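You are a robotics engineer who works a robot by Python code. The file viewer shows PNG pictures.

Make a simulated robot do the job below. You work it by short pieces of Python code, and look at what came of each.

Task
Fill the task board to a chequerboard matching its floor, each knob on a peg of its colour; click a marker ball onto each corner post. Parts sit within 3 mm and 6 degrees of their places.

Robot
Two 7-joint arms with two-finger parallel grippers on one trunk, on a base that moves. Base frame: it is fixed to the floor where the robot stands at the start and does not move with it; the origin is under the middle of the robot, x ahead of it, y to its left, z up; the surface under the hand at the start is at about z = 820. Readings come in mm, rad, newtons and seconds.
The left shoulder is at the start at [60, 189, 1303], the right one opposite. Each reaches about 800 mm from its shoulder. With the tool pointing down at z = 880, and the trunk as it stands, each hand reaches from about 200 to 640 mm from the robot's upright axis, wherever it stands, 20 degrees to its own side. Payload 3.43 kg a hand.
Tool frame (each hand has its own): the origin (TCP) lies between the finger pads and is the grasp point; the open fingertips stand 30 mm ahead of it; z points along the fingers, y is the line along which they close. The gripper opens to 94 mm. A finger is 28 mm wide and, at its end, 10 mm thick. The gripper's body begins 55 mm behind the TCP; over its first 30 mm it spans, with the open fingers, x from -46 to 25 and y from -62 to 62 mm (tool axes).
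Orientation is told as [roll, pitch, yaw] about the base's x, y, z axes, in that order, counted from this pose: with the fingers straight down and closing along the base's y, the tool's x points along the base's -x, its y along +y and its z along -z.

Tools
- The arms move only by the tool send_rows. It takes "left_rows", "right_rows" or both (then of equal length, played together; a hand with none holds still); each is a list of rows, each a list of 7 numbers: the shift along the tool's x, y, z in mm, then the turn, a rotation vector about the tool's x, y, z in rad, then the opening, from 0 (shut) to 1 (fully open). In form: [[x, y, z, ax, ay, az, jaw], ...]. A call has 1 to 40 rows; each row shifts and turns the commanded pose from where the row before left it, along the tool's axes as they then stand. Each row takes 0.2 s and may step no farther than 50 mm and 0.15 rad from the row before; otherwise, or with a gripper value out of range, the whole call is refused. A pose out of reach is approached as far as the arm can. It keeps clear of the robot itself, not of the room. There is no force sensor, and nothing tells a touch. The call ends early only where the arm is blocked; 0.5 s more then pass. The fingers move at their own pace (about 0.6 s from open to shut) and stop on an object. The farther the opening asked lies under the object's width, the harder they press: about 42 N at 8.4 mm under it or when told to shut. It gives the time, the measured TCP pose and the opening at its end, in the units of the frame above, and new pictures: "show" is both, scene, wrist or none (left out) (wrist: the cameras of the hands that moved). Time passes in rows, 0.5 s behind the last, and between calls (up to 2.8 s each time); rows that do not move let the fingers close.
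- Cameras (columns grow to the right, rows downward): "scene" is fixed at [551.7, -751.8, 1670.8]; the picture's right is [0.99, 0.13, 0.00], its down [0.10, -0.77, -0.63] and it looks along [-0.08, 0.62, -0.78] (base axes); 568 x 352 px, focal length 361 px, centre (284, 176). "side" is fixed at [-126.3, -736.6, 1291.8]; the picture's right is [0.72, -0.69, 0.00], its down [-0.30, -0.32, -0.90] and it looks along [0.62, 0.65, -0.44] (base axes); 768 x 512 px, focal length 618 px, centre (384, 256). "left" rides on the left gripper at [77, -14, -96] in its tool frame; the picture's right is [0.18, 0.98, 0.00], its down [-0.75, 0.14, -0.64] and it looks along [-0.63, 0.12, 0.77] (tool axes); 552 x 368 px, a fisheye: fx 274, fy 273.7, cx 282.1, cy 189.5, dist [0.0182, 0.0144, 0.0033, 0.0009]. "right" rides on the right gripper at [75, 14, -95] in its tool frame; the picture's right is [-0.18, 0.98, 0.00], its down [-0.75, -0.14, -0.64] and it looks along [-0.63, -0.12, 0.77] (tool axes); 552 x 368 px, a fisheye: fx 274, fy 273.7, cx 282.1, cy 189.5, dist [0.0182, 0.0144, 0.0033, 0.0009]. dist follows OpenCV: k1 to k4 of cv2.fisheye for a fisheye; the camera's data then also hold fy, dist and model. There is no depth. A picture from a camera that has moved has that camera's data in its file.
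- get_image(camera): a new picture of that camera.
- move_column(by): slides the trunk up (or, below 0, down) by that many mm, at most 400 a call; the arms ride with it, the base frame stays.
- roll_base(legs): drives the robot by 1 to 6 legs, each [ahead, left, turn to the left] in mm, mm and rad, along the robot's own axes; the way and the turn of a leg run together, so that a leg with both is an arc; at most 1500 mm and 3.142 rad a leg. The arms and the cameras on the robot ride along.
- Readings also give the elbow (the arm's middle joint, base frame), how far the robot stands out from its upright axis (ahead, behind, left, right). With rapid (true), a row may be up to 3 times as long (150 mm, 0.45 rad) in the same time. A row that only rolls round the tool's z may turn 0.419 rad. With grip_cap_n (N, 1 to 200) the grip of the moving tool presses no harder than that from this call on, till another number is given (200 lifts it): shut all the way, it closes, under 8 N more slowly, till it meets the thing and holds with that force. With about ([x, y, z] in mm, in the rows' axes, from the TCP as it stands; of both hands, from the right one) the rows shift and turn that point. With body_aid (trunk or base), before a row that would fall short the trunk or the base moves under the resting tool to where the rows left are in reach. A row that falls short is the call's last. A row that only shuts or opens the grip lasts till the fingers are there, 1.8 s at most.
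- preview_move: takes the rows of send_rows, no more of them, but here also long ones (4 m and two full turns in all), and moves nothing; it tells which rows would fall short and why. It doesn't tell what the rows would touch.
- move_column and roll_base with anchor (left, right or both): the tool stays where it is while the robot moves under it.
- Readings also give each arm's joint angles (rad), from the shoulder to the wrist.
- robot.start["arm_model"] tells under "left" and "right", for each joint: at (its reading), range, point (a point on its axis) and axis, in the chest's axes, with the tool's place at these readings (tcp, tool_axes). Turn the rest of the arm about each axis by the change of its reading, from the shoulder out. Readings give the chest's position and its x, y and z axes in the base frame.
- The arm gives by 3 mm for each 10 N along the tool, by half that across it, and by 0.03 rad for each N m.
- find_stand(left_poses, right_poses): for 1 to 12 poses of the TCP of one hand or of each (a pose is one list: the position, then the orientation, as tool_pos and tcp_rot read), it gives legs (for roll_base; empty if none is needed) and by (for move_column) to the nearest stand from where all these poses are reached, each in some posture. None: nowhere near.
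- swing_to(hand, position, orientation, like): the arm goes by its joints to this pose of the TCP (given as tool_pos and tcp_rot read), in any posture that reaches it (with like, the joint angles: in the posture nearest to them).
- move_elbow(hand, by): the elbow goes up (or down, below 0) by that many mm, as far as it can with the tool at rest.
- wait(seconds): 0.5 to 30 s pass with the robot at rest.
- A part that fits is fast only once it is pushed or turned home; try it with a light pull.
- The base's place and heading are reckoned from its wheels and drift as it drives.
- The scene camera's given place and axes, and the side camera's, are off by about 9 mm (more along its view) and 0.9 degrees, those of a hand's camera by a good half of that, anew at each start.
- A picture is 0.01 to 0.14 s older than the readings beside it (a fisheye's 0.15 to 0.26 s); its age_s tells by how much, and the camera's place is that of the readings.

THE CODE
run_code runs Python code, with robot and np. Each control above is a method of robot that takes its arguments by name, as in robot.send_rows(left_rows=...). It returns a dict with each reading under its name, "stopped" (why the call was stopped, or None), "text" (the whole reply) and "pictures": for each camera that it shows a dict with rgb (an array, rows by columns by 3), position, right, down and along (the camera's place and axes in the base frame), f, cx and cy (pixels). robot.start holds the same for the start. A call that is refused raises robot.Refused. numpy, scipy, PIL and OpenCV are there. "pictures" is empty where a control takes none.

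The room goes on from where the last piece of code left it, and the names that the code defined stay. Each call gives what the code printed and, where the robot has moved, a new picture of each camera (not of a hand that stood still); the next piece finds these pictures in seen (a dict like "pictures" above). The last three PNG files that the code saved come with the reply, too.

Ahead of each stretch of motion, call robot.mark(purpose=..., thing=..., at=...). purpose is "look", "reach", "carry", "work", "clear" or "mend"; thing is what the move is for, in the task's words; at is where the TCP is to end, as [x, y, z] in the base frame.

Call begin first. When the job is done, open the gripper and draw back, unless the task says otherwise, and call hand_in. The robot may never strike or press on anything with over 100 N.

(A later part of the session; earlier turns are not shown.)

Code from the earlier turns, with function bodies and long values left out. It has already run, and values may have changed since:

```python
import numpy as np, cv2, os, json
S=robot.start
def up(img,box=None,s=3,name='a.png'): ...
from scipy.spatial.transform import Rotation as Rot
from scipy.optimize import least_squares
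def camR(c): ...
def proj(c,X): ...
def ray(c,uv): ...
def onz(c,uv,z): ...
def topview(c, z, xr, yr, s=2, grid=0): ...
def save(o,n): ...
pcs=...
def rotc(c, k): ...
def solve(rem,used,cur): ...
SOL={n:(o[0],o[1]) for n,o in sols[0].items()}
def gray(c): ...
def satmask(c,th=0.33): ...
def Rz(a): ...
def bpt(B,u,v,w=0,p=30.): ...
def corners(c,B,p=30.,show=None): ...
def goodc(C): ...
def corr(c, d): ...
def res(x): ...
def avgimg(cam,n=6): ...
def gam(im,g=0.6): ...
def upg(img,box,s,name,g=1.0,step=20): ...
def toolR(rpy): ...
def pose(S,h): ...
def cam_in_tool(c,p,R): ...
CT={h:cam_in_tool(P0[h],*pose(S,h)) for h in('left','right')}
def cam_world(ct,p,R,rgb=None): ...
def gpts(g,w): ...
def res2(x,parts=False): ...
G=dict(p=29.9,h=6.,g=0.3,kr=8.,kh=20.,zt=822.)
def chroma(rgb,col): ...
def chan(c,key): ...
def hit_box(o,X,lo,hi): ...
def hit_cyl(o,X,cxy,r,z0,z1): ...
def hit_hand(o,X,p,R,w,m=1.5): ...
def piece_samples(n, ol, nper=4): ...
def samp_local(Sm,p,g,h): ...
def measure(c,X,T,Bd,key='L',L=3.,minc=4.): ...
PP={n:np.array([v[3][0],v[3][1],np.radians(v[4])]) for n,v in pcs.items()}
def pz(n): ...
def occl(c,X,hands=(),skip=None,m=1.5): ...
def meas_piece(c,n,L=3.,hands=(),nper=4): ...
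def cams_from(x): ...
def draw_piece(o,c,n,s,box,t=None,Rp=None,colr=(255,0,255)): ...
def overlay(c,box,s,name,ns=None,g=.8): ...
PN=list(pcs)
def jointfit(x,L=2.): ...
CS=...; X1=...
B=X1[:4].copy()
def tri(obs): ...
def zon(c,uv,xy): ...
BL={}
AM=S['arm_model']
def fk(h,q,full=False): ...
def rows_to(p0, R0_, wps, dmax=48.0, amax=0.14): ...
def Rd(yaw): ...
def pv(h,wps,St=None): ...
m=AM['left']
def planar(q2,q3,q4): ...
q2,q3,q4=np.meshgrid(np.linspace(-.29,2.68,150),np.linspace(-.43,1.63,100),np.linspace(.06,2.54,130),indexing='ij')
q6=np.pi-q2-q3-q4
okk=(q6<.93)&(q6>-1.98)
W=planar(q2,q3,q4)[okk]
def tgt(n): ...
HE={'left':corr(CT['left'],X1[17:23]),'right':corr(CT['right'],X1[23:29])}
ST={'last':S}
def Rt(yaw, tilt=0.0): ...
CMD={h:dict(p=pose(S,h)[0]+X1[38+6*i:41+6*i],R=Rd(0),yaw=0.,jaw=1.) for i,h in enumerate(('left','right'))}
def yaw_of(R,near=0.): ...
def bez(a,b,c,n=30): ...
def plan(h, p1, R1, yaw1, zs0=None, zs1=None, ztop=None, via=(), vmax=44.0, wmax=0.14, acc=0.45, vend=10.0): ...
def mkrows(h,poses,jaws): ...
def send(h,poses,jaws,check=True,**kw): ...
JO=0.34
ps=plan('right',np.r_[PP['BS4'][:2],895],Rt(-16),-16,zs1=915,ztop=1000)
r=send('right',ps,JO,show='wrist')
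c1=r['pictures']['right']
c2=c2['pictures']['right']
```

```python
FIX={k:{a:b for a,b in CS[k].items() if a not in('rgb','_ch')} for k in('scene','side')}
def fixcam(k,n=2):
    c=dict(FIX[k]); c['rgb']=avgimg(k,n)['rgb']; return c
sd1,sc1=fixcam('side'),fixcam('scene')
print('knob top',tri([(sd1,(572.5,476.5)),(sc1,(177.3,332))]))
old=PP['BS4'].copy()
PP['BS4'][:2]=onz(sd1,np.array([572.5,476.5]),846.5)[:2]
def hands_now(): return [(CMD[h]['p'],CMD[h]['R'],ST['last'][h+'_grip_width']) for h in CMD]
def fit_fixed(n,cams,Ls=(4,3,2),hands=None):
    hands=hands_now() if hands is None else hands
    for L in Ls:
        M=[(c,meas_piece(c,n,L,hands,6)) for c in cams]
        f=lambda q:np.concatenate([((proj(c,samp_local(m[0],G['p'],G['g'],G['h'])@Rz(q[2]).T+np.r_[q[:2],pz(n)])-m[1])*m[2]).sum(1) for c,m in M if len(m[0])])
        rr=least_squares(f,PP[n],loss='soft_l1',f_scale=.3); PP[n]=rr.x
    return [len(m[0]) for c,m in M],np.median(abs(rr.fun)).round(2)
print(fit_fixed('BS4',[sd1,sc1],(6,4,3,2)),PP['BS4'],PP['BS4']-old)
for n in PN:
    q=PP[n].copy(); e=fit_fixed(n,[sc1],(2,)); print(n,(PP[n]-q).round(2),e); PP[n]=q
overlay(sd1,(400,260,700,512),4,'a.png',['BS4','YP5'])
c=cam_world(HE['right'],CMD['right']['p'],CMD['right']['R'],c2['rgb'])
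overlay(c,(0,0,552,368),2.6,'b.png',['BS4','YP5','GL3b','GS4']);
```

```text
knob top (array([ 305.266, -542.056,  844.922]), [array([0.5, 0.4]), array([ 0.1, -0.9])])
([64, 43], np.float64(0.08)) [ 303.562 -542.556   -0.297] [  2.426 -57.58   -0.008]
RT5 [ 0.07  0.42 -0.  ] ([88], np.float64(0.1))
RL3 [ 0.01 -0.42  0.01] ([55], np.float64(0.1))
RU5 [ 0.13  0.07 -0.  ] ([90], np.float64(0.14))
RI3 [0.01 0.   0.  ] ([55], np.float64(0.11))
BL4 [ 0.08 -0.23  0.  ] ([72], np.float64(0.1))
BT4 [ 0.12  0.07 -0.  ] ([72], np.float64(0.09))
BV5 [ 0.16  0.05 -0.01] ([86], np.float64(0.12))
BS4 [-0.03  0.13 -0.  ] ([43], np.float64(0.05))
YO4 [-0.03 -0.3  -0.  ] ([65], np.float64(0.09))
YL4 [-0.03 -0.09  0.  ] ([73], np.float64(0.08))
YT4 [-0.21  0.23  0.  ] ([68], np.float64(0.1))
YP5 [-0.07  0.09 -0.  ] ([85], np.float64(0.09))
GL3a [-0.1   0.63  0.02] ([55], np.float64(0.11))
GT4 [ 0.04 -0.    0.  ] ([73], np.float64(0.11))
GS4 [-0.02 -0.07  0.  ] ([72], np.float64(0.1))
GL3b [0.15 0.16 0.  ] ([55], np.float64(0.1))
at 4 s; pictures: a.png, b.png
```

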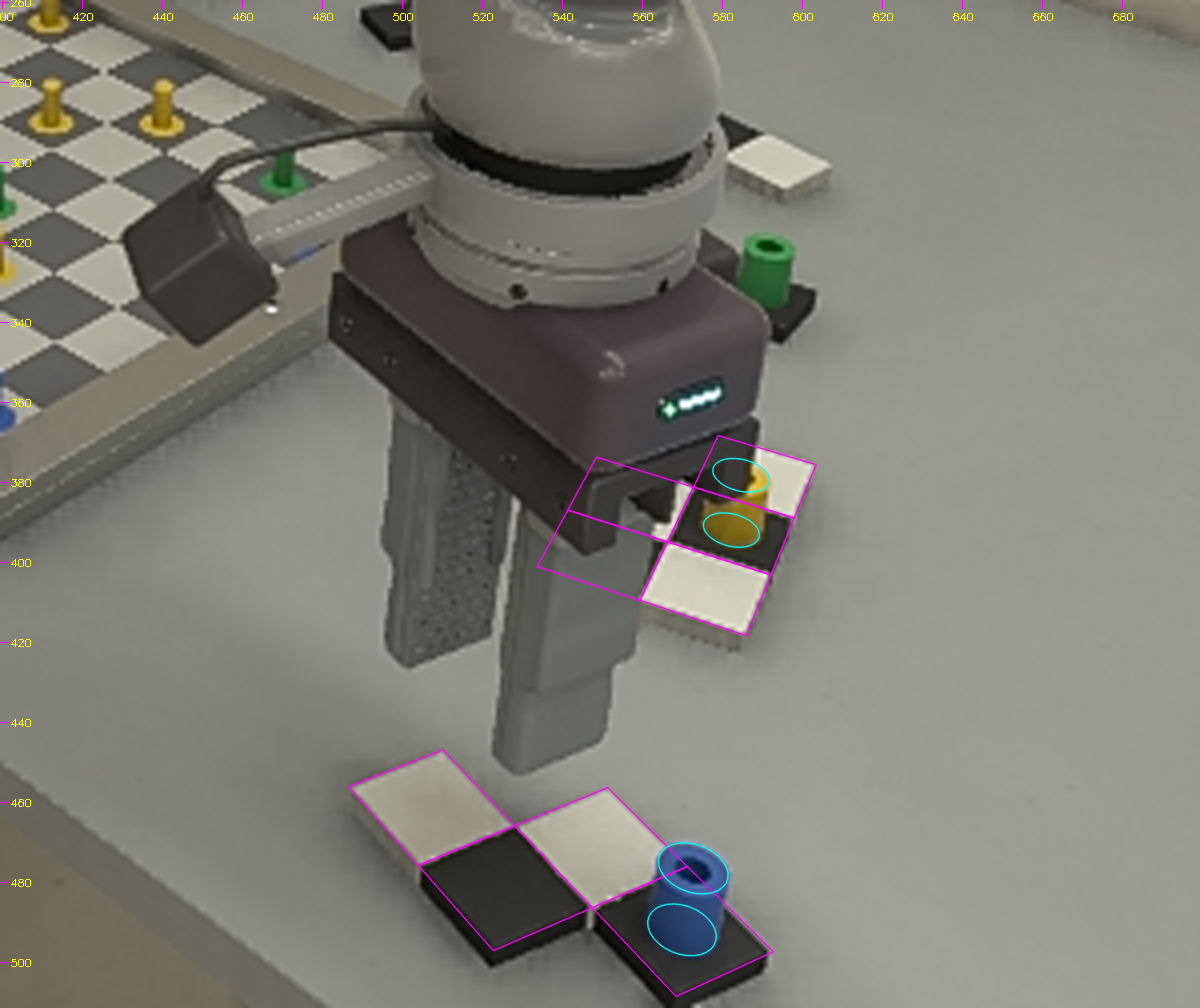

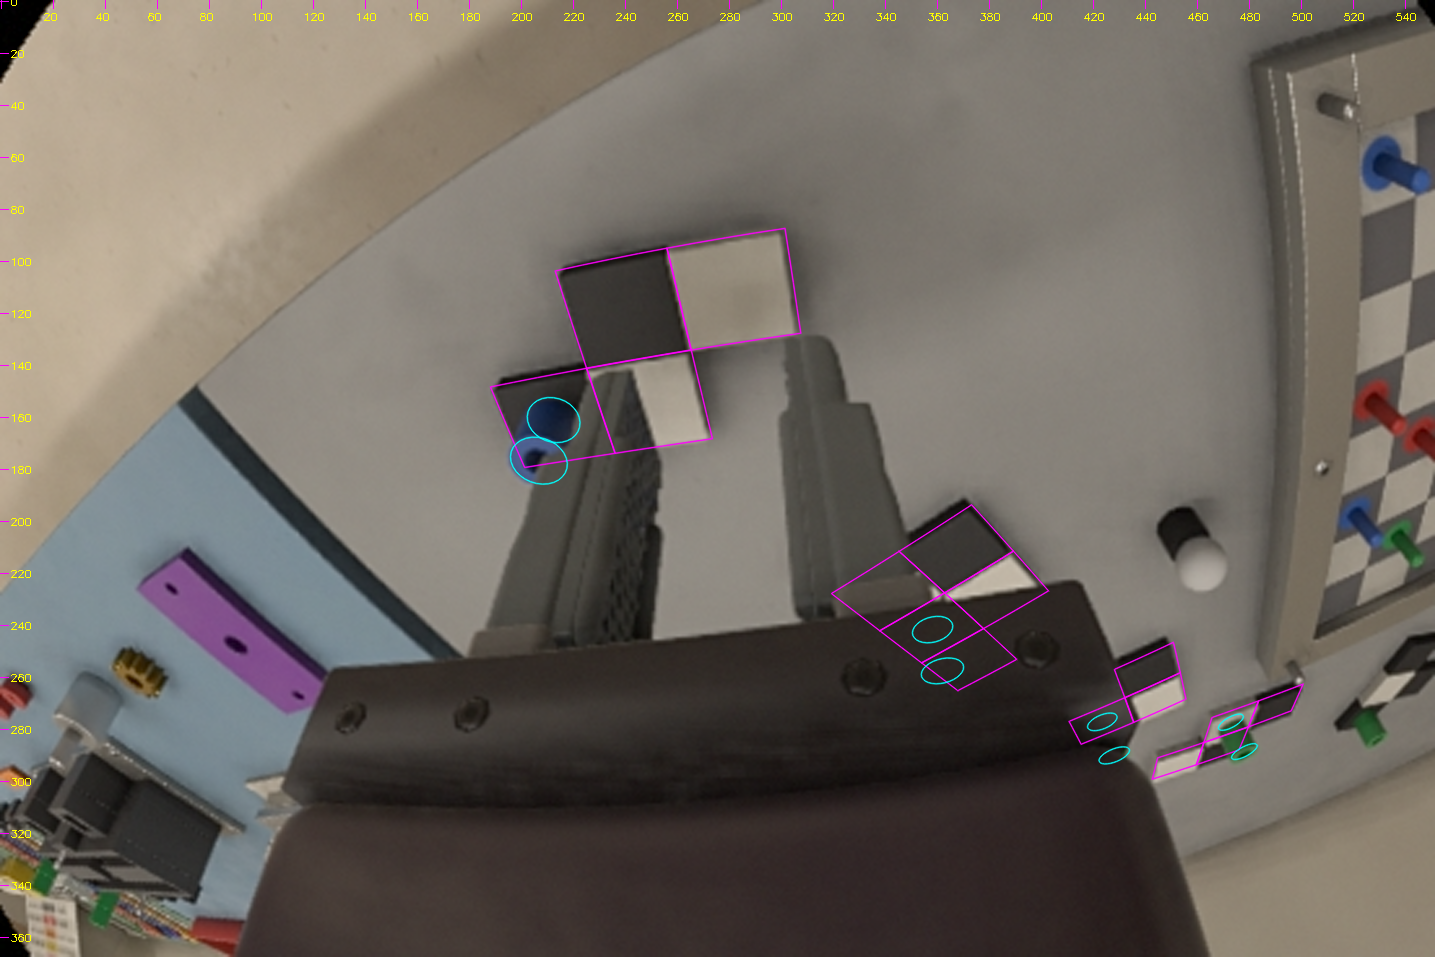

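```python
HELD={'left':None,'right':None}   # dict(n,t,R): piece in tool frame
PLACED=set(); PSIG={n:.3 for n in PN}
CELLS={n:[(SOL[n][0][0]+rotc(c,SOL[n][1])[0],SOL[n][0][1]+rotc(c,SOL[n][1])[1]) for c in pcs[n][2]] for n in PN}
def filled(): return {c for n in PLACED for c in CELLS[n]}
def heldnames(): return {v['n'] for v in HELD.values() if v}
def hit_plate(o,X,n,t,Rp,m):
    ol=(o-t)@Rp; Xl=(X-t)@Rp; p=G['p']; h=np.zeros(len(X),bool)
    for r,q in pcs[n][2]:
        h|=hit_box(ol,Xl,((-r-.5)*p-m,(-q-.5)*p-m,0),((-r+.5)*p+m,(-q+.5)*p+m,G['h']))
    return h
def occl2(c,X,hands,heldw,level,m=2.,skipheld=None):
    o=c['position']; h=np.zeros(len(X),bool); hn=heldnames()
    for n,q in PP.items():
        if n in hn: continue
        h|=hit_cyl(o,X,q[:2],G['kr']+m,pz(n)+G['h']-.5,pz(n)+G['h']+G['kh']+m)
        if level=='floor' and n in PLACED: h|=hit_plate(o,X,n,np.r_[q[:2],pz(n)],Rz(q[2]),m)
    for n in PN:
        if n not in PLACED: h|=hit_cyl(o,X,tgt(n)[0],3.4+m,B[2],B[2]+19+m)
    for b in BL.values(): h|=hit_cyl(o,X,b,9.5+m,b[2]-23,b[2]+10)
    ob=(o-B[:3])@Rz(B[3]); Xb=(X-B[:3])@Rz(B[3])
    if level in('floor','table'):
        for lo,hi in(((120-m,-142-m),(142+m,142+m)),((-142-m,-142-m),(-120+m,142+m)),((-142,120-m),(142,142+m)),((-142,-142-m),(142,-120+m))):
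            h|=hit_box(ob,Xb,(*lo,-10),(*hi,8))
    for (p,R,w) in hands: h|=hit_hand(o,X,p,R,w,m)
    for n,t,Rp in heldw:
        if n!=skipheld: h|=hit_plate(o,X,n,t,Rp,m)
        h|=hit_cyl(o,X,t,G['kr']+m,t[2]+G['h']-.5,t[2]+G['h']+G['kh'])
    return h
def floor_samples(nper=4):
    F=filled(); out=[]
    for r in range(8):
        for q in range(8):
            if (r+q)%2 or (r,q) in F: continue
            for dr,dq in((1,0),(-1,0),(0,1),(0,-1)):
                if not(0<=r+dr<8 and 0<=q+dq<8) or (r+dr,q+dq) in F: continue
                d=np.array([-dr,-dq],float); t=np.array([-d[1],d[0]])
                for s in np.linspace(-.34,.34,nper): out.append([*(np.array([3.5-r,3.5-q])+d*.5+t*s),0,0,0,*t,*(-d),0])
    return np.array(out).reshape(-1,10)
def edges(c,Sm,t,Rp,L,minc):
    X=samp_local(Sm,G['p'],G['g'],G['h'])@Rp.T+t; z=np.zeros((len(Sm),1))
    uv,nn,ok,b=measure(c,X,np.c_[Sm[:,5:7],z]@Rp.T,np.c_[Sm[:,7:9],z]@Rp.T,'L',L,minc)
    ok&=((X-c['position'])@c['along']>10)
    return X,uv,nn,ok
def gather(c,L,hands,heldw,own=None,maxd=420,minc=5.,nper=5):
    M={}; F=filled(); hn=heldnames()
    Sm=floor_samples()
    if len(Sm):
        X,uv,nn,ok=edges(c,Sm,B[:3],Rz(B[3]),L,minc); ok&=~occl2(c,X,hands,heldw,'floor')
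        if ok.sum(): M['floor']=(Sm[ok],uv[ok],nn[ok])
    for n in PN:
        if n in hn: continue
        q=PP[n]; t=np.r_[q[:2],pz(n)]; Rp=Rz(q[2])
        if np.linalg.norm(t-c['position'])>maxd: continue
        Sm=piece_samples(n,(c['position']-t)@Rp,nper)
        X,uv,nn,ok=edges(c,Sm,t,Rp,L,minc)
        if n in PLACED:
            Xo=((X-np.c_[Sm[:,2:4],np.zeros(len(Sm))]@Rp.T*15-B[:3])@Rz(B[3]))/G['p']
            rc=np.round(3.5-Xo[:,:2]).astype(int)
            out=(rc<0).any(1)|(rc>7).any(1); nb=np.array([tuple(v) in F or any(tuple(v) in CELLS[a] and b[2]<B[2]+12 for a,b,_ in heldw) for v in rc])
            k=Sm[:,9]; ok&=(k==0)|(~out&((k==1)|(k==3)|~nb))
        if ok.sum()<4: continue
        ok&=~occl2(c,X,hands,heldw,'top' if n in PLACED else 'table')
        if ok.sum()>=4: M[n]=(Sm[ok],uv[ok],nn[ok])
    for n,t,Rp in heldw:
        if n!=own: continue
        Sm=piece_samples(n,(c['position']-t)@Rp,7)
        X,uv,nn,ok=edges(c,Sm,t,Rp,L,minc); ok&=~occl2(c,X,hands,heldw,'top',skipheld=n)
        if t[2]>G['zt']+4: ok&=(Sm[:,9]==0)|(Sm[:,9]==3)|(Sm[:,9]==1)
        if ok.sum(): M['held']=(Sm[ok],uv[ok],nn[ok])
    return M
BIAS={'left':0.,'right':0.06}
OFF={h:np.zeros(6) for h in CMD}     # actual (world) minus commanded
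EST={}; VIEWS=[]
def grab(h,n=2): return avgimg(h,n)['rgb']
def locate(h,rgb=None,free=None,hs=(.05,.05,.05,.001,.001,.001),Ls=(5,3,2,1.5),ps=(1.5,.008),quiet=False,update=True):
    rgb=grab(h) if rgb is None else rgb; free=free or {}
    p0=CMD[h]['p']+OFF[h][:3]; R0_=Rot.from_rotvec(OFF[h][3:]).as_matrix()@CMD[h]['R']; w=ST['last'][h+'_grip_width']
    H=HELD[h]; x=np.zeros(12); PP0={n:PP[n].copy() for n in PN}; base=dict(HE[h]); base['rgb']=rgb; chan(base,'L')
    def tp(x): return p0+x[:3],Rot.from_rotvec(x[3:6]).as_matrix()@R0_
    def hp(x): return H['t']+x[6:9],Rot.from_rotvec(x[9:12]).as_matrix()@H['R']
    o='left' if h=='right' else 'right'
    for L in Ls:
        p,R=tp(x); c=cam_world(base,p,R)
        heldw=[(H['n'],p+R@hp(x)[0],R@hp(x)[1])] if H else []
        M=gather(c,L,[(p,R,w),(CMD[o]['p'],CMD[o]['R'],40)],heldw,H['n'] if H else None)
        ns=[n for n in M if n in PP]; XL={k:samp_local(m[0],G['p'],G['g'],G['h']) for k,m in M.items()}
        def f(y,parts=False):
            p,R=tp(y); c=cam_world(HE[h],p,R); r={}
            for k,m in M.items():
                if k=='floor': X=XL[k]@Rz(B[3]).T+B[:3]
                elif k=='held': t,Rh=hp(y); X=(XL[k]@Rh.T+t)@R.T+p
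                else: i=12+3*ns.index(k); q=y[i:i+3]; X=XL[k]@Rz(q[2]).T+np.r_[q[:2],pz(k)]
                r[k]=(((proj(c,X)-m[1])*m[2]).sum(1)-BIAS[h])/(.3 if k in('floor','held') else .4)
            if parts: return r
            pr=[y[:3]/ps[0],y[3:6]/ps[1],y[6:12]/np.array(hs)]
            for j,n in enumerate(ns):
                s=free.get(n,PSIG[n]); pr.append((y[12+3*j:15+3*j]-PP0[n])/np.array([s,s,s/40]))
            a=np.concatenate(list(r.values())) if r else np.zeros(0)
            sc=1.2 if L<4 else 4.
            a=np.sign(a)*sc*np.sqrt(np.log1p((a/sc)**2))
            return np.r_[a,np.concatenate(pr)]
        rr=least_squares(f,np.r_[x,np.ravel([PP[n] for n in ns])],x_scale='jac',max_nfev=15)
        x=rr.x[:12]
        for j,n in enumerate(ns): PP[n]=rr.x[12+3*j:15+3*j].copy()
    sdv=np.sqrt(np.diag(np.linalg.inv(rr.jac.T@rr.jac))); p,R=tp(x); parts=f(rr.x,True)
    E=dict(p=p,R=R,cam=cam_world(base,p,R),M=M,PP={n:PP[n].copy() for n in ns},h=h,w=w,meas=pose(ST['last'],h),cmd=(CMD[h]['p'].copy(),CMD[h]['R'].copy()),sd=sdv[:12])
    if H: E['held']=(H['n'],*hp(x))
    if not quiet:
        print(' vis-cmd',(p-CMD[h]['p']).round(2),np.degrees(Rot.from_matrix(R@CMD[h]['R'].T).as_rotvec()).round(2),'sd',sdv[:3].round(2),np.degrees(sdv[3:6]).round(2))
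        print('  ',{k:(len(v),round(float(np.median(abs(v)))*.35,2)) for k,v in parts.items()})
        if H: print('   held t',hp(x)[0].round(2),'change',x[6:9].round(2),np.degrees(x[9:12]).round(2),'sd',sdv[6:9].round(2),np.degrees(sdv[9:12]).round(2))
        for n in ns:
            d=PP[n]-PP0[n]
            if n in free or np.abs(d[:2]).max()>.5: print('   moved',n,d[:2].round(2),np.degrees(d[2]).round(2))
    for n in PN:
        if n not in free or not update: PP[n]=PP0[n]
    if update:
        OFF[h]=np.r_[p-CMD[h]['p'],Rot.from_matrix(R@CMD[h]['R'].T).as_rotvec()]
        if H: H['t'],H['R']=hp(x)
        EST[h]=E; VIEWS.append(E)
    return E
def show(E,name='a.png',box=(90,0,470,260),s=3.2):
    c=E['cam']; o=upg(c['rgb'],box,s,None,.8); bx=np.array(box)
    for n,q in E['PP'].items(): draw_piece(o,c,n,s,bx,np.r_[q[:2],pz(n)],Rz(q[2]))
    if 'held' in E: n,t,Rh=E['held']; draw_piece(o,c,n,s,bx,E['p']+E['R']@t,E['R']@Rh,(255,128,0))
    for m in E['M'].values():
        for u in m[1]: cv2.circle(o,tuple(((u-bx[:2]+.5)*s).astype(int)),2,(0,255,0),-1)
    if name: save(o,name)
    return o
import time; t0=time.time()
E=locate('right',free={'BS4':.5}); show(E,box=(0,0,552,368),s=2.6); print(time.time()-t0)
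```

```text
vis-cmd [-0.29  0.95  0.28] [-0.11  0.38  0.02] sd [0.28 0.42 0.25] [0.09 0.08 0.07]
   {'floor': (60, 0.05), 'BS4': (46, 0.1), 'YP5': (11, 0.1)}
   moved BS4 [-0.04 -0.2 ] -0.01
2.4994618892669678
at 4 s; pictures: a.png
```

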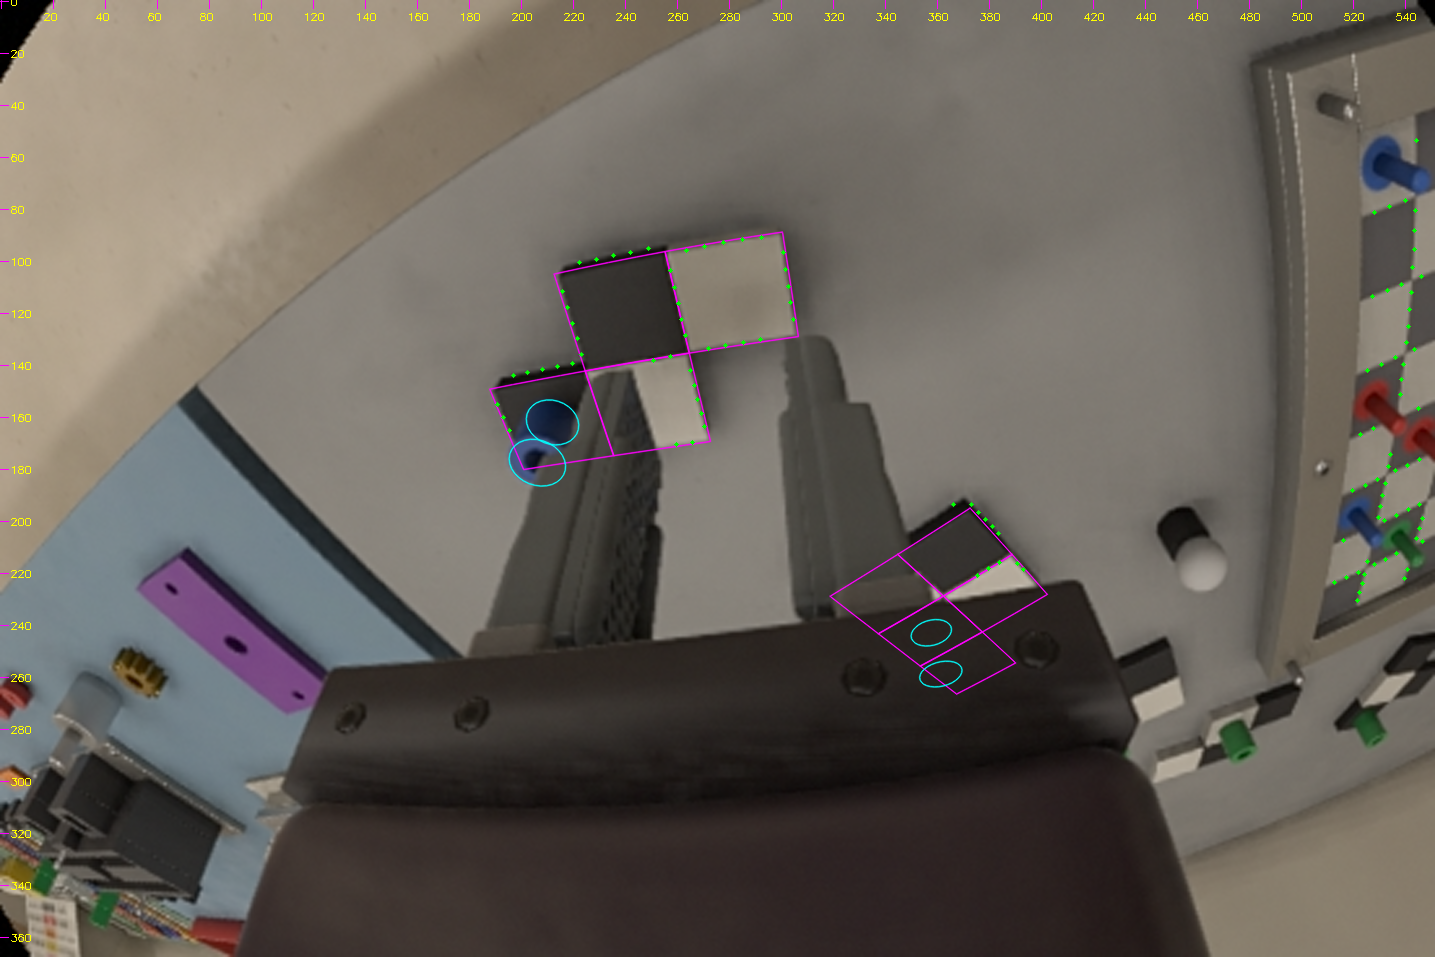

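```python
ZG=lambda:G['zt']+G['h']+3+30
def tocmd(h,p,R,rot=True):
    return np.array(p,float)-OFF[h][:3],(Rot.from_rotvec(-OFF[h][3:]).as_matrix()@R if rot else R)
def check_piece(h,n):
    E=locate(h,free={n:1.0})
    if n not in E['M'] or len(E['M'][n][0])<15: show(E); raise RuntimeError('piece not where expected')
    return E
h='right'; n='BS4'
robot.mark(purpose='reach',thing='blue S-shaped piece (knob)',at=[float(PP[n][0]),float(PP[n][1]),860.])
p,R=tocmd(h,np.r_[PP[n][:2],885],Rt(-17),False)
send(h,plan(h,p,R,-17,ztop=896),JO)
E=check_piece(h,n); show(E)
print((np.r_[PP[n][:2],G['zt']]-E['p'])@E['R'])
```

```text
[right 4 rows t=5.1] stopped=None meas-cmd [-1.8 -1.6  0.3] [-0.02  0.13  0.27] w 32.1 chest z 1301.9
 vis-cmd [-0.01 -0.51  2.87] [-0.    0.34  0.23] sd [0.51 0.55 0.29] [0.23 0.15 0.14]
   {'BS4': (53, 0.11), 'YP5': (35, 0.08), 'GL3b': (19, 0.03)}
   moved BS4 [0.05 0.19] 0.02
[ 0.298  1.635 67.851]
at 5 s; pictures: scene, right, side, a.png
```

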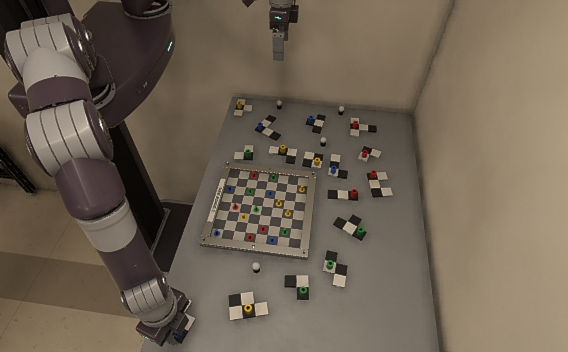

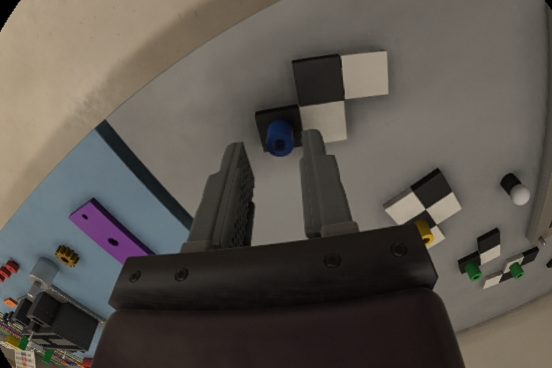

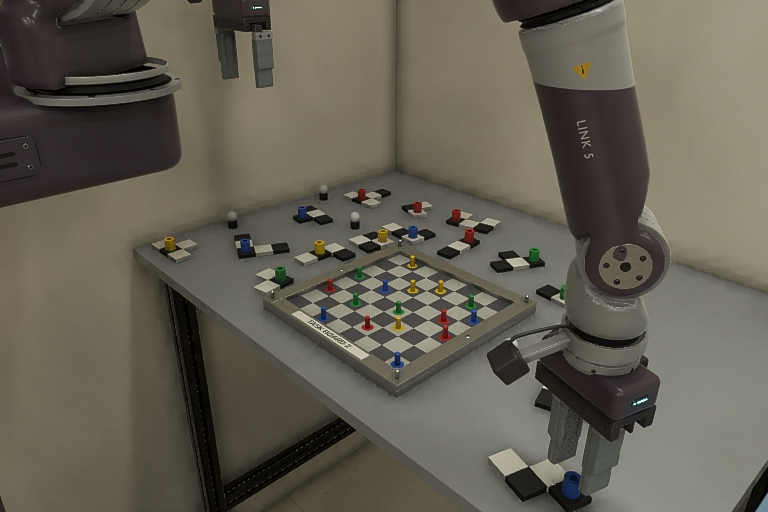

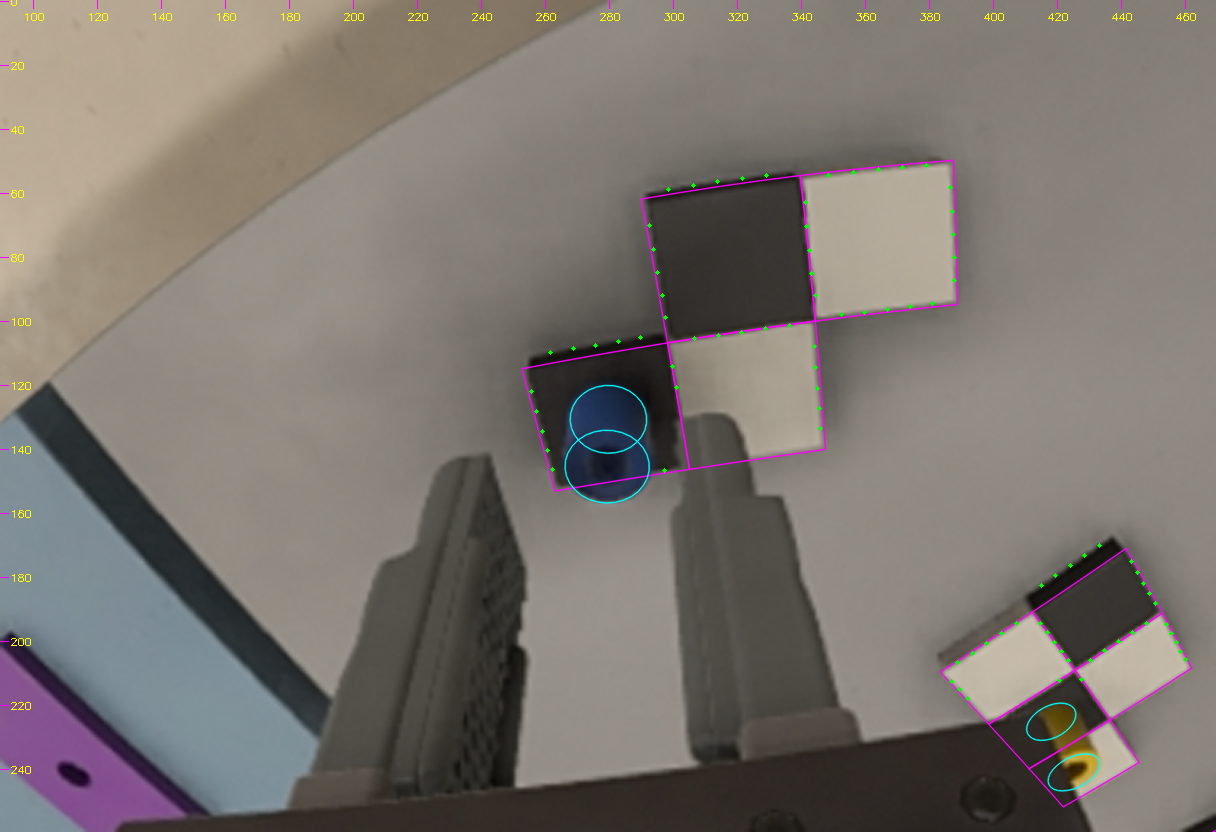

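```python
r=robot.get_image(camera='right'); print(r.keys(), r['pictures']['right']['age_s'], r['pictures']['right']['position'])
E=locate('right',free={'BS4':1.},update=False)
E=locate('right',rgb=seen['right']['rgb'],free={'BS4':1.},update=False)
print(open('now.json').read()[:1500])
```

```text
dict_keys(['stopped', 'text', 'taken', 'pictures']) 0.221 [ 234.4 -510.8  980.7]
 vis-cmd [ 0.07 -0.74  2.93] [0.04 0.38 0.28] sd [0.51 0.55 0.29] [0.23 0.15 0.14]
   {'BS4': (53, 0.09), 'YP5': (35, 0.08), 'GL3b': (19, 0.03)}
   moved BS4 [ 0.06 -0.19] 0.03
 vis-cmd [ 0.06 -0.74  2.92] [0.03 0.37 0.28] sd [0.52 0.55 0.29] [0.23 0.15 0.14]
   {'BS4': (53, 0.1), 'YP5': (35, 0.08), 'GL3b': (19, 0.03)}
   moved BS4 [ 0.06 -0.19] 0.03
{"scene": "pics/050_scene", "right": "pics/050_right", "left": "pics/050_left", "side": "pics/050_side"}
at 5 s; pictures: none, as the robot has not moved
```

```python
r=robot.wait(seconds=0.5); ST['last']=r; print(r['time_s'],pose(r,'right')[0]-CMD['right']['p'],r['right_tcp_rot'])
E=locate('right',free={'BS4':1.})
print((np.r_[PP[n][:2],G['zt']]-E['p'])@E['R'])
```

```text
5.6 [-1.903 -1.294  0.177] [-0.001, 0.002, -0.292]
 vis-cmd [-0.55 -0.28  1.93] [-0.04  0.4   0.29] sd [0.52 0.55 0.29] [0.23 0.15 0.14]
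   {'BS4': (53, 0.1), 'YP5': (32, 0.09), 'GL3b': (19, 0.08)}
   moved BS4 [ 0.15 -0.23] 0.06
[-0.544  1.45  66.907]
at 6 s; pictures: scene, side
```

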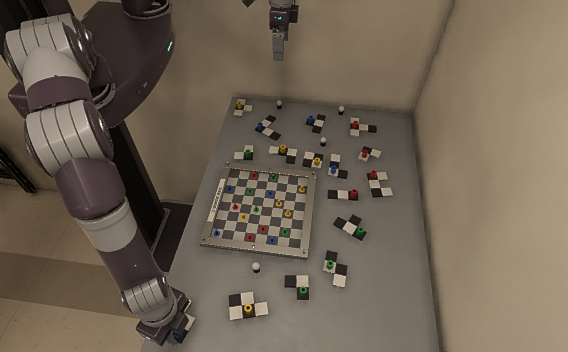

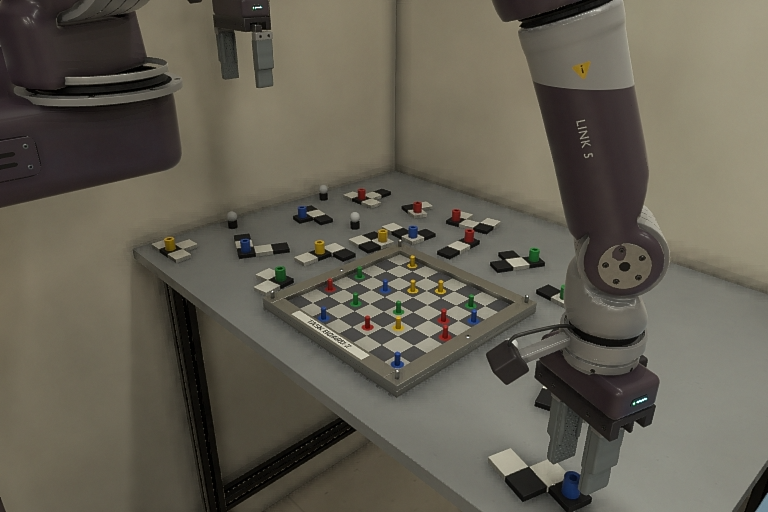

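```python
def still(poses,k=1): return poses+[poses[-1]]*k
def grasp(h,n,yaw,dz=0.):
    p,R=tocmd(h,np.r_[PP[n][:2],ZG()+dz],Rt(yaw),False)
    ps=plan(h,p,R,yaw,zs1=p[2]+8,vmax=25); k=len(ps)
    send(h,still(ps,2),[CMD[h]['jaw']]*k+[0.,0.])
def measure_held(h,n):
    E=locate(h,free={n:1.5})
    t=(np.r_[PP[n][:2],G['zt']]-E['p'])@E['R']; Rh=E['R'].T@Rz(PP[n][2])
    HELD[h]=dict(n=n,t=t,R=Rh)
    print(' held',t.round(2),'tilt',np.degrees(Rh[:2,2]).round(2)); return E
grasp('right','BS4',-17,.3)
E=measure_held('right','BS4'); show(E)
s=fixcam('side'); overlay(s,(470,380,650,512),7,'b.png',['BS4']);
```

```text
[right 6 rows t=7.4] stopped=None meas-cmd [-1.8 -0.9  0.5] [0.09 0.09 0.04] w 15.8 chest z 1301.9
 vis-cmd [-0.37 -1.07  1.97] [-0.08  0.17  0.01] sd [0.56 0.59 0.37] [0.28 0.15 0.15]
   {'BS4': (47, 0.11), 'YP5': (10, 0.04), 'GL3b': (20, 0.09)}
   moved BS4 [-0.58 -1.1 ] -0.16
 held [ 0.54 -0.42 40.52] tilt [ 0.14 -0.13]
at 7 s; pictures: scene, right, side, a.png, b.png
```

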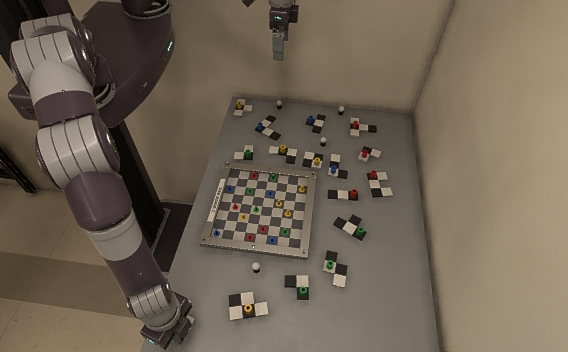

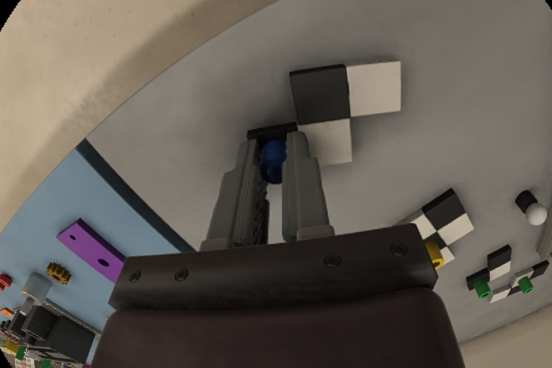

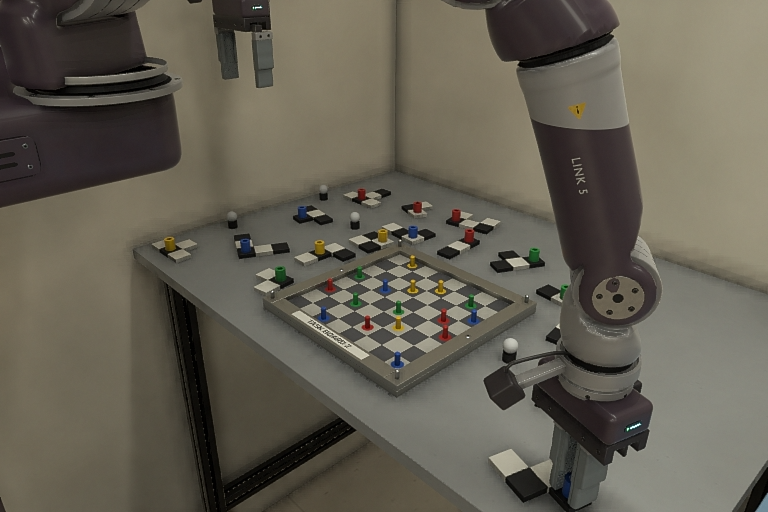

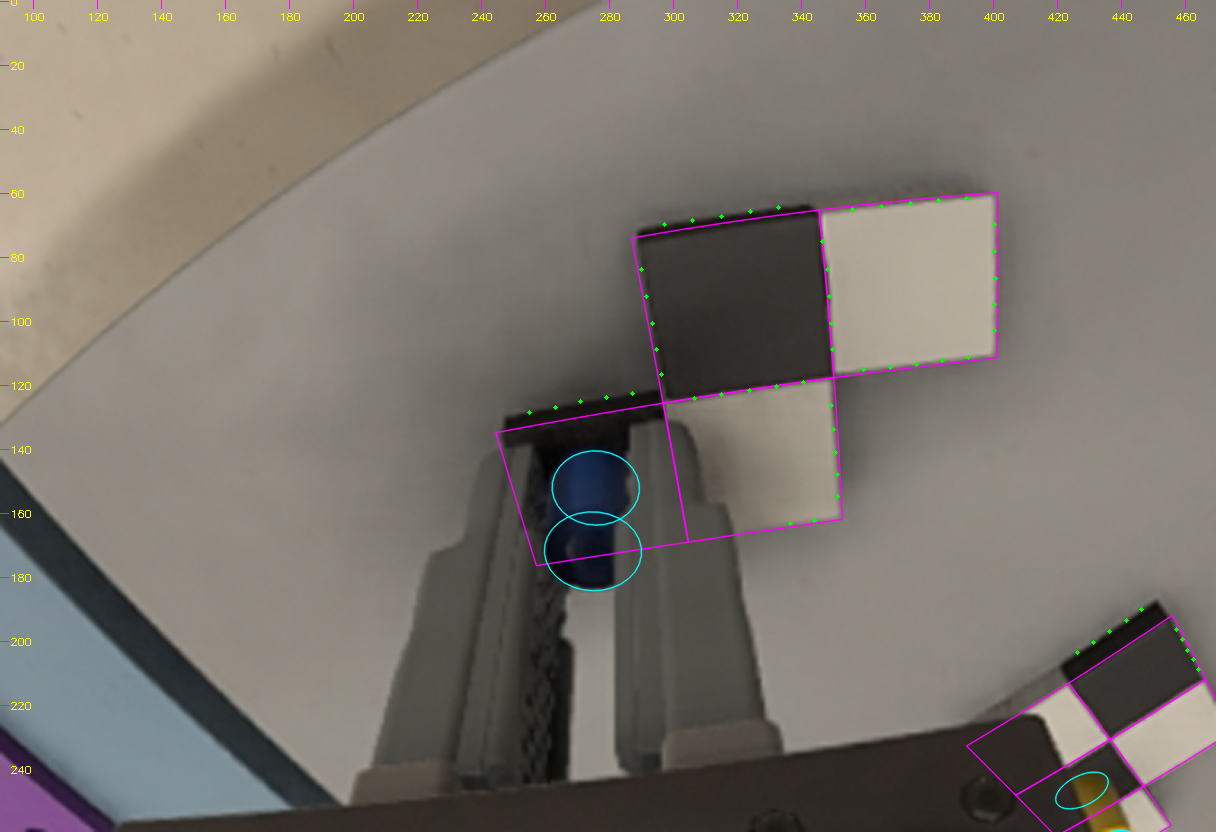

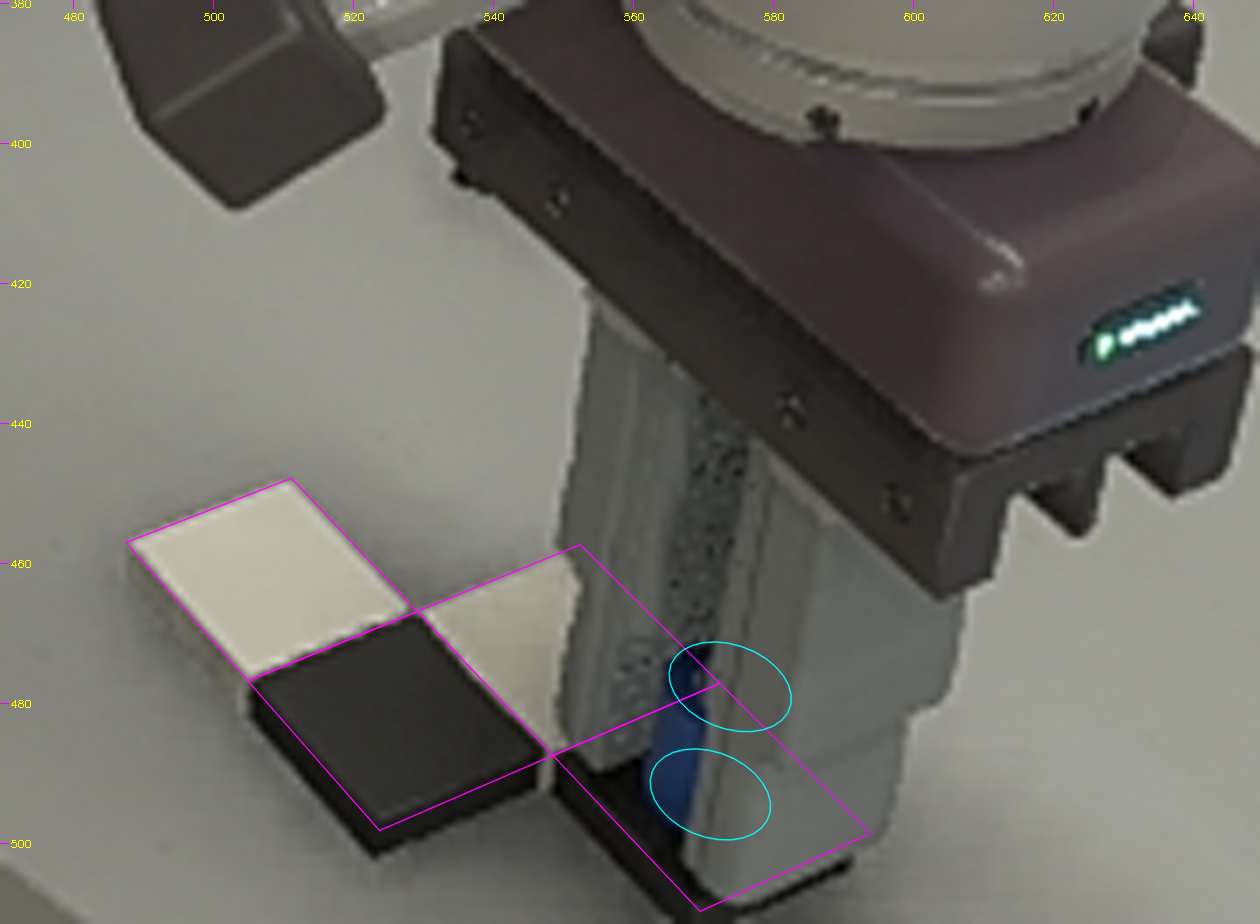

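```python
GOAL={}
def goal(n):
    (r,c),k=SOL[n]; t=bpt(B,3.5-r,3.5-c,0,G['p']); d=GOAL.get(n,np.zeros(3))
    return t+np.r_[d[:2],0],Rz(B[3]+k*np.pi/2+d[2])
def tool_for(h,up):
    H=HELD[h]; t,Rp=goal(H['n']); R=Rp@H['R'].T
    return t+[0,0,up]-R@H['t'],R
def piece_err(h):
    E=EST[h]; H=HELD[h]; t,Rp=goal(H['n']); tw=E['p']+E['R']@H['t']; Rw=E['R']@H['R']
    d=tw-t; a=np.degrees(Rot.from_matrix(Rw@Rp.T).as_rotvec())
    print(' piece-goal',d.round(2),'rot',a.round(2)); return d,a
HOV=24.
def carry(h,dyaw=None,via=(),top=895.):
    H=HELD[h]; n=H['n']; dyaw=tgt(n)[1] if dyaw is None else dyaw
    pw,Rw=tool_for(h,HOV); zo=H['t'][2]
    robot.mark(purpose='carry',thing=LABEL[n],at=[float(v) for v in tool_for(h,0)[0]])
    p,R=tocmd(h,pw,Rw); y=yaw_of(R,CMD[h]['yaw']+dyaw)
    send(h,still(plan(h,p,R,y,zs0=848+zo,zs1=863+zo,ztop=top+zo,via=via),1),0.)
    E=locate(h,hs=(.3,.15,.2,.003,.003,.004),ps=(2,.008),Ls=(6,4,2.5,1.5)); piece_err(h); return E
cn={'R':'red','G':'green','B':'blue','Y':'yellow'}
LABEL={n:f"{n[1]}-shaped piece with the {cn[n[0]]} knob" for n in PN}
E=carry('right'); show(E);
```

```text
[right 15 rows t=10.6] stopped=None meas-cmd [-2.9 -0.3  3.1] [ 0.16  0.15 -0.06] w 15.8 chest z 1302.6
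 vis-cmd [-1.85  0.13  5.51] [ 0.03  0.35 -0.07] sd [0.05 0.04 0.06] [0.02 0.03 0.01]
   {'floor': (262, 0.14), 'BT4': (10, 0.05), 'BV5': (6, 0.06), 'YO4': (37, 0.08), 'YL4': (59, 0.05), 'YP5': (44, 0.07), 'GL3b': (27, 0.05), 'held': (42, 0.18)}
   held t [ 0.48 -0.35 40.5 ] change [-0.06  0.08 -0.02] [ 0.1  -0.03  0.03] sd [0.12 0.07 0.16] [0.15 0.16 0.11]
 piece-goal [-1.54  1.35 27.57] rot [ 0.01  0.15 -0.11]
at 11 s; pictures: scene, right, side, a.png
```

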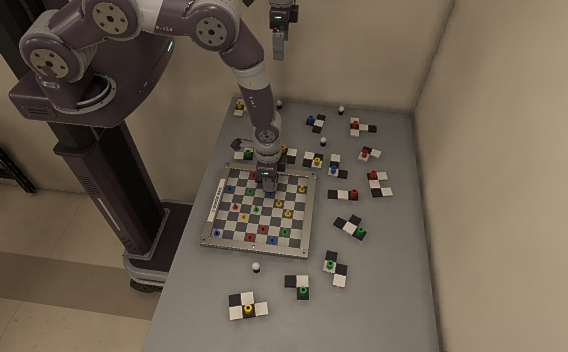

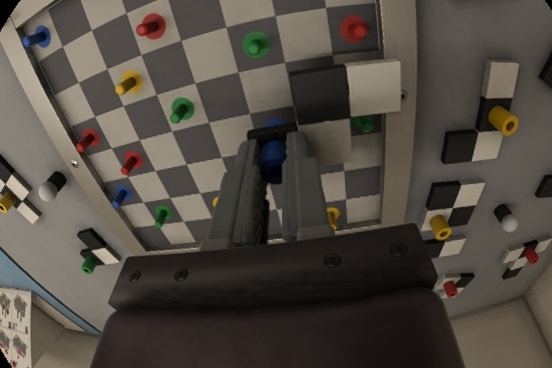

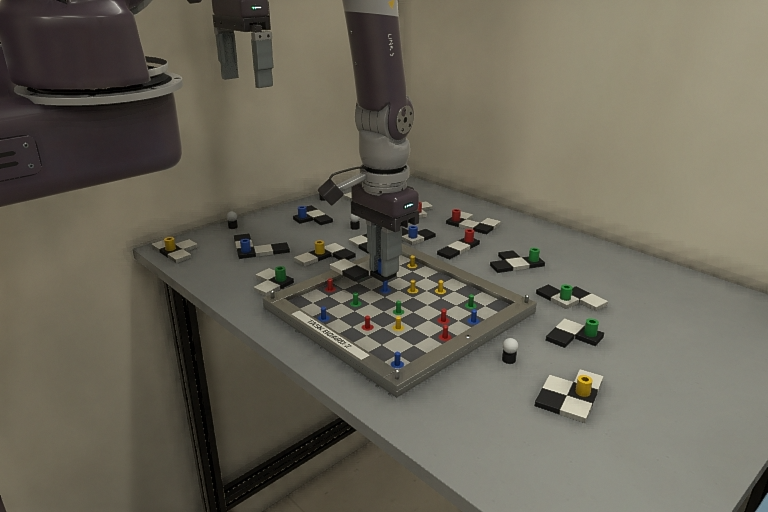

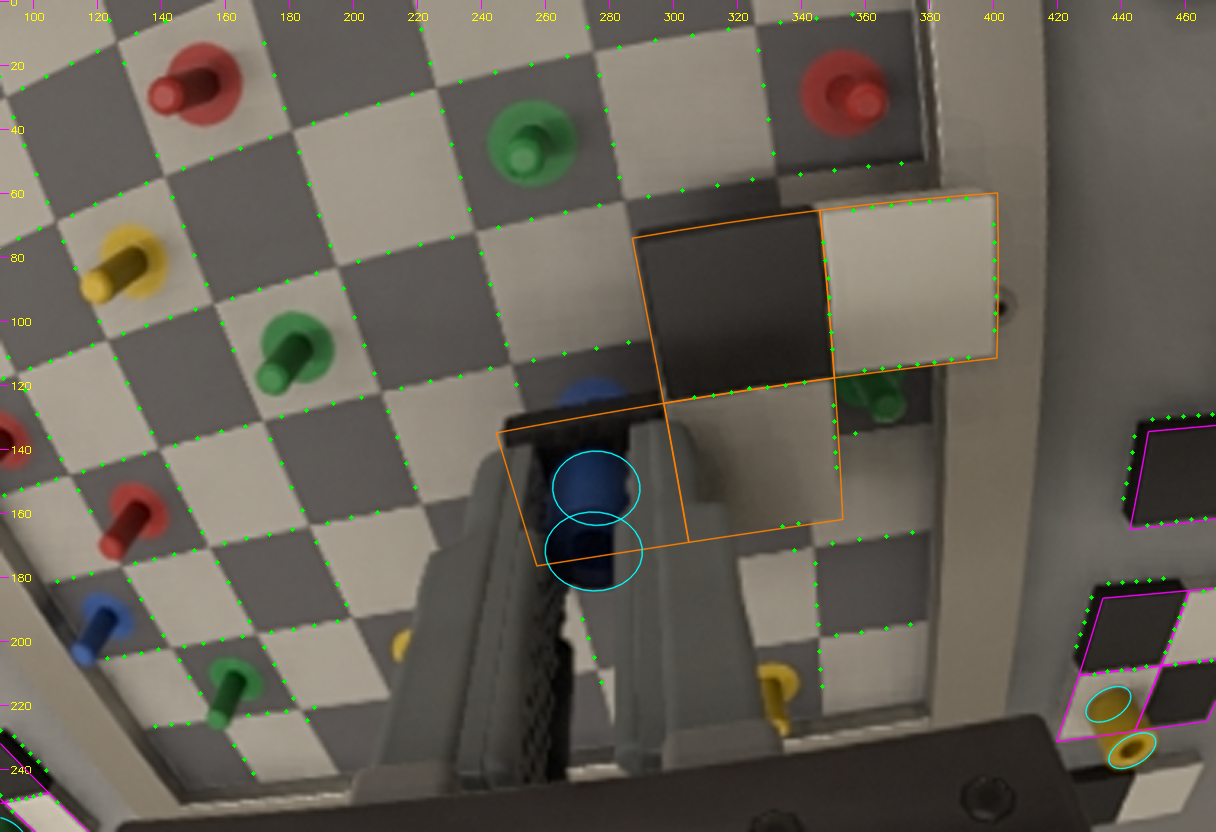

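```python
print(ST['last']['text'])
r=robot.wait(seconds=0.5); ST['last']=r; print(r['time_s'],pose(r,'right')[0]-CMD['right']['p'],r['right_tcp_rot'])
E=locate('right',hs=(.3,.15,.2,.003,.003,.004)); piece_err('right')
def fkw(r,h):
    P,R=fk(h,r[h+'_joint angles']); A=np.array(r['chest axes']).T
    return np.array(r['chest position'])+A@P,A@R
print(fkw(r,'right')[0]-CMD['right']['p'])
s=fixcam('side'); o=upg(s['rgb'],(310,220,430,310),10,None,.8,10)
n_,t_,Rh_=E['held']; draw_piece(o,s,n_,10,np.array((310,220,430,310)),E['p']+E['R']@t_,E['R']@Rh_); save(o,'b.png')
```

```text
time_s: 10.6
left_tool_pos: [430.5, 187.9, 1131.9]
left_tcp_rot: [0.001, 0.002, 0.001]
left_grip_width: 93.8
left_joint angles: [-0.002, 0.391, 0.333, 1.84, 0.0, 0.578, 0.002]
left_elbow: [250.3, 190.8, 1548.4]
right_tool_pos: [442.7, -132.4, 895.2]
right_tcp_rot: [0.002, 0.002, -0.003]
right_grip_width: 15.8
right_joint angles: [-0.145, 1.033, 0.48, 1.428, 0.007, 0.199, 0.143]
right_elbow: [353.3, -147.8, 1360.3]
right joints allow a turn about the tool's z of: [2.793, -3.142]
trunk travel left (down, up): [-875.0, 115.0]
robot x, y, heading: [1.1, -4.8, 0.001]
stands out: [489.0, 230.0, 254.0, 263.0]
chest position: [4.2, -0.2, 1302.6]
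chest axes: [[1.0, 0.0, -0.0021], [0.0, 1.0, -0.0001], [0.0021, 0.0001, 1.0]]
11.1 [-2.778 -0.174  3.127] [0.002, 0.002, -0.003]
 vis-cmd [-3.03  0.14  3.84] [ 0.07  0.22 -0.12] sd [0.05 0.04 0.06] [0.02 0.03 0.01]
   {'floor': (266, 0.13), 'BT4': (9, 0.05), 'BV5': (6, 0.03), 'YO4': (33, 0.06), 'YL4': (59, 0.06), 'YP5': (43, 0.08), 'GL3b': (25, 0.04), 'held': (43, 0.16)}
   held t [ 0.48 -0.33 40.47] change [-0.01  0.02 -0.03] [ 0.07 -0.03  0.01] sd [0.12 0.07 0.16] [0.14 0.16 0.11]
 piece-goal [-2.63  1.41 25.92] rot [-0.02 -0.01 -0.17]
[-2.552 -1.086  3.297]
at 11 s; pictures: scene, side, b.png
```

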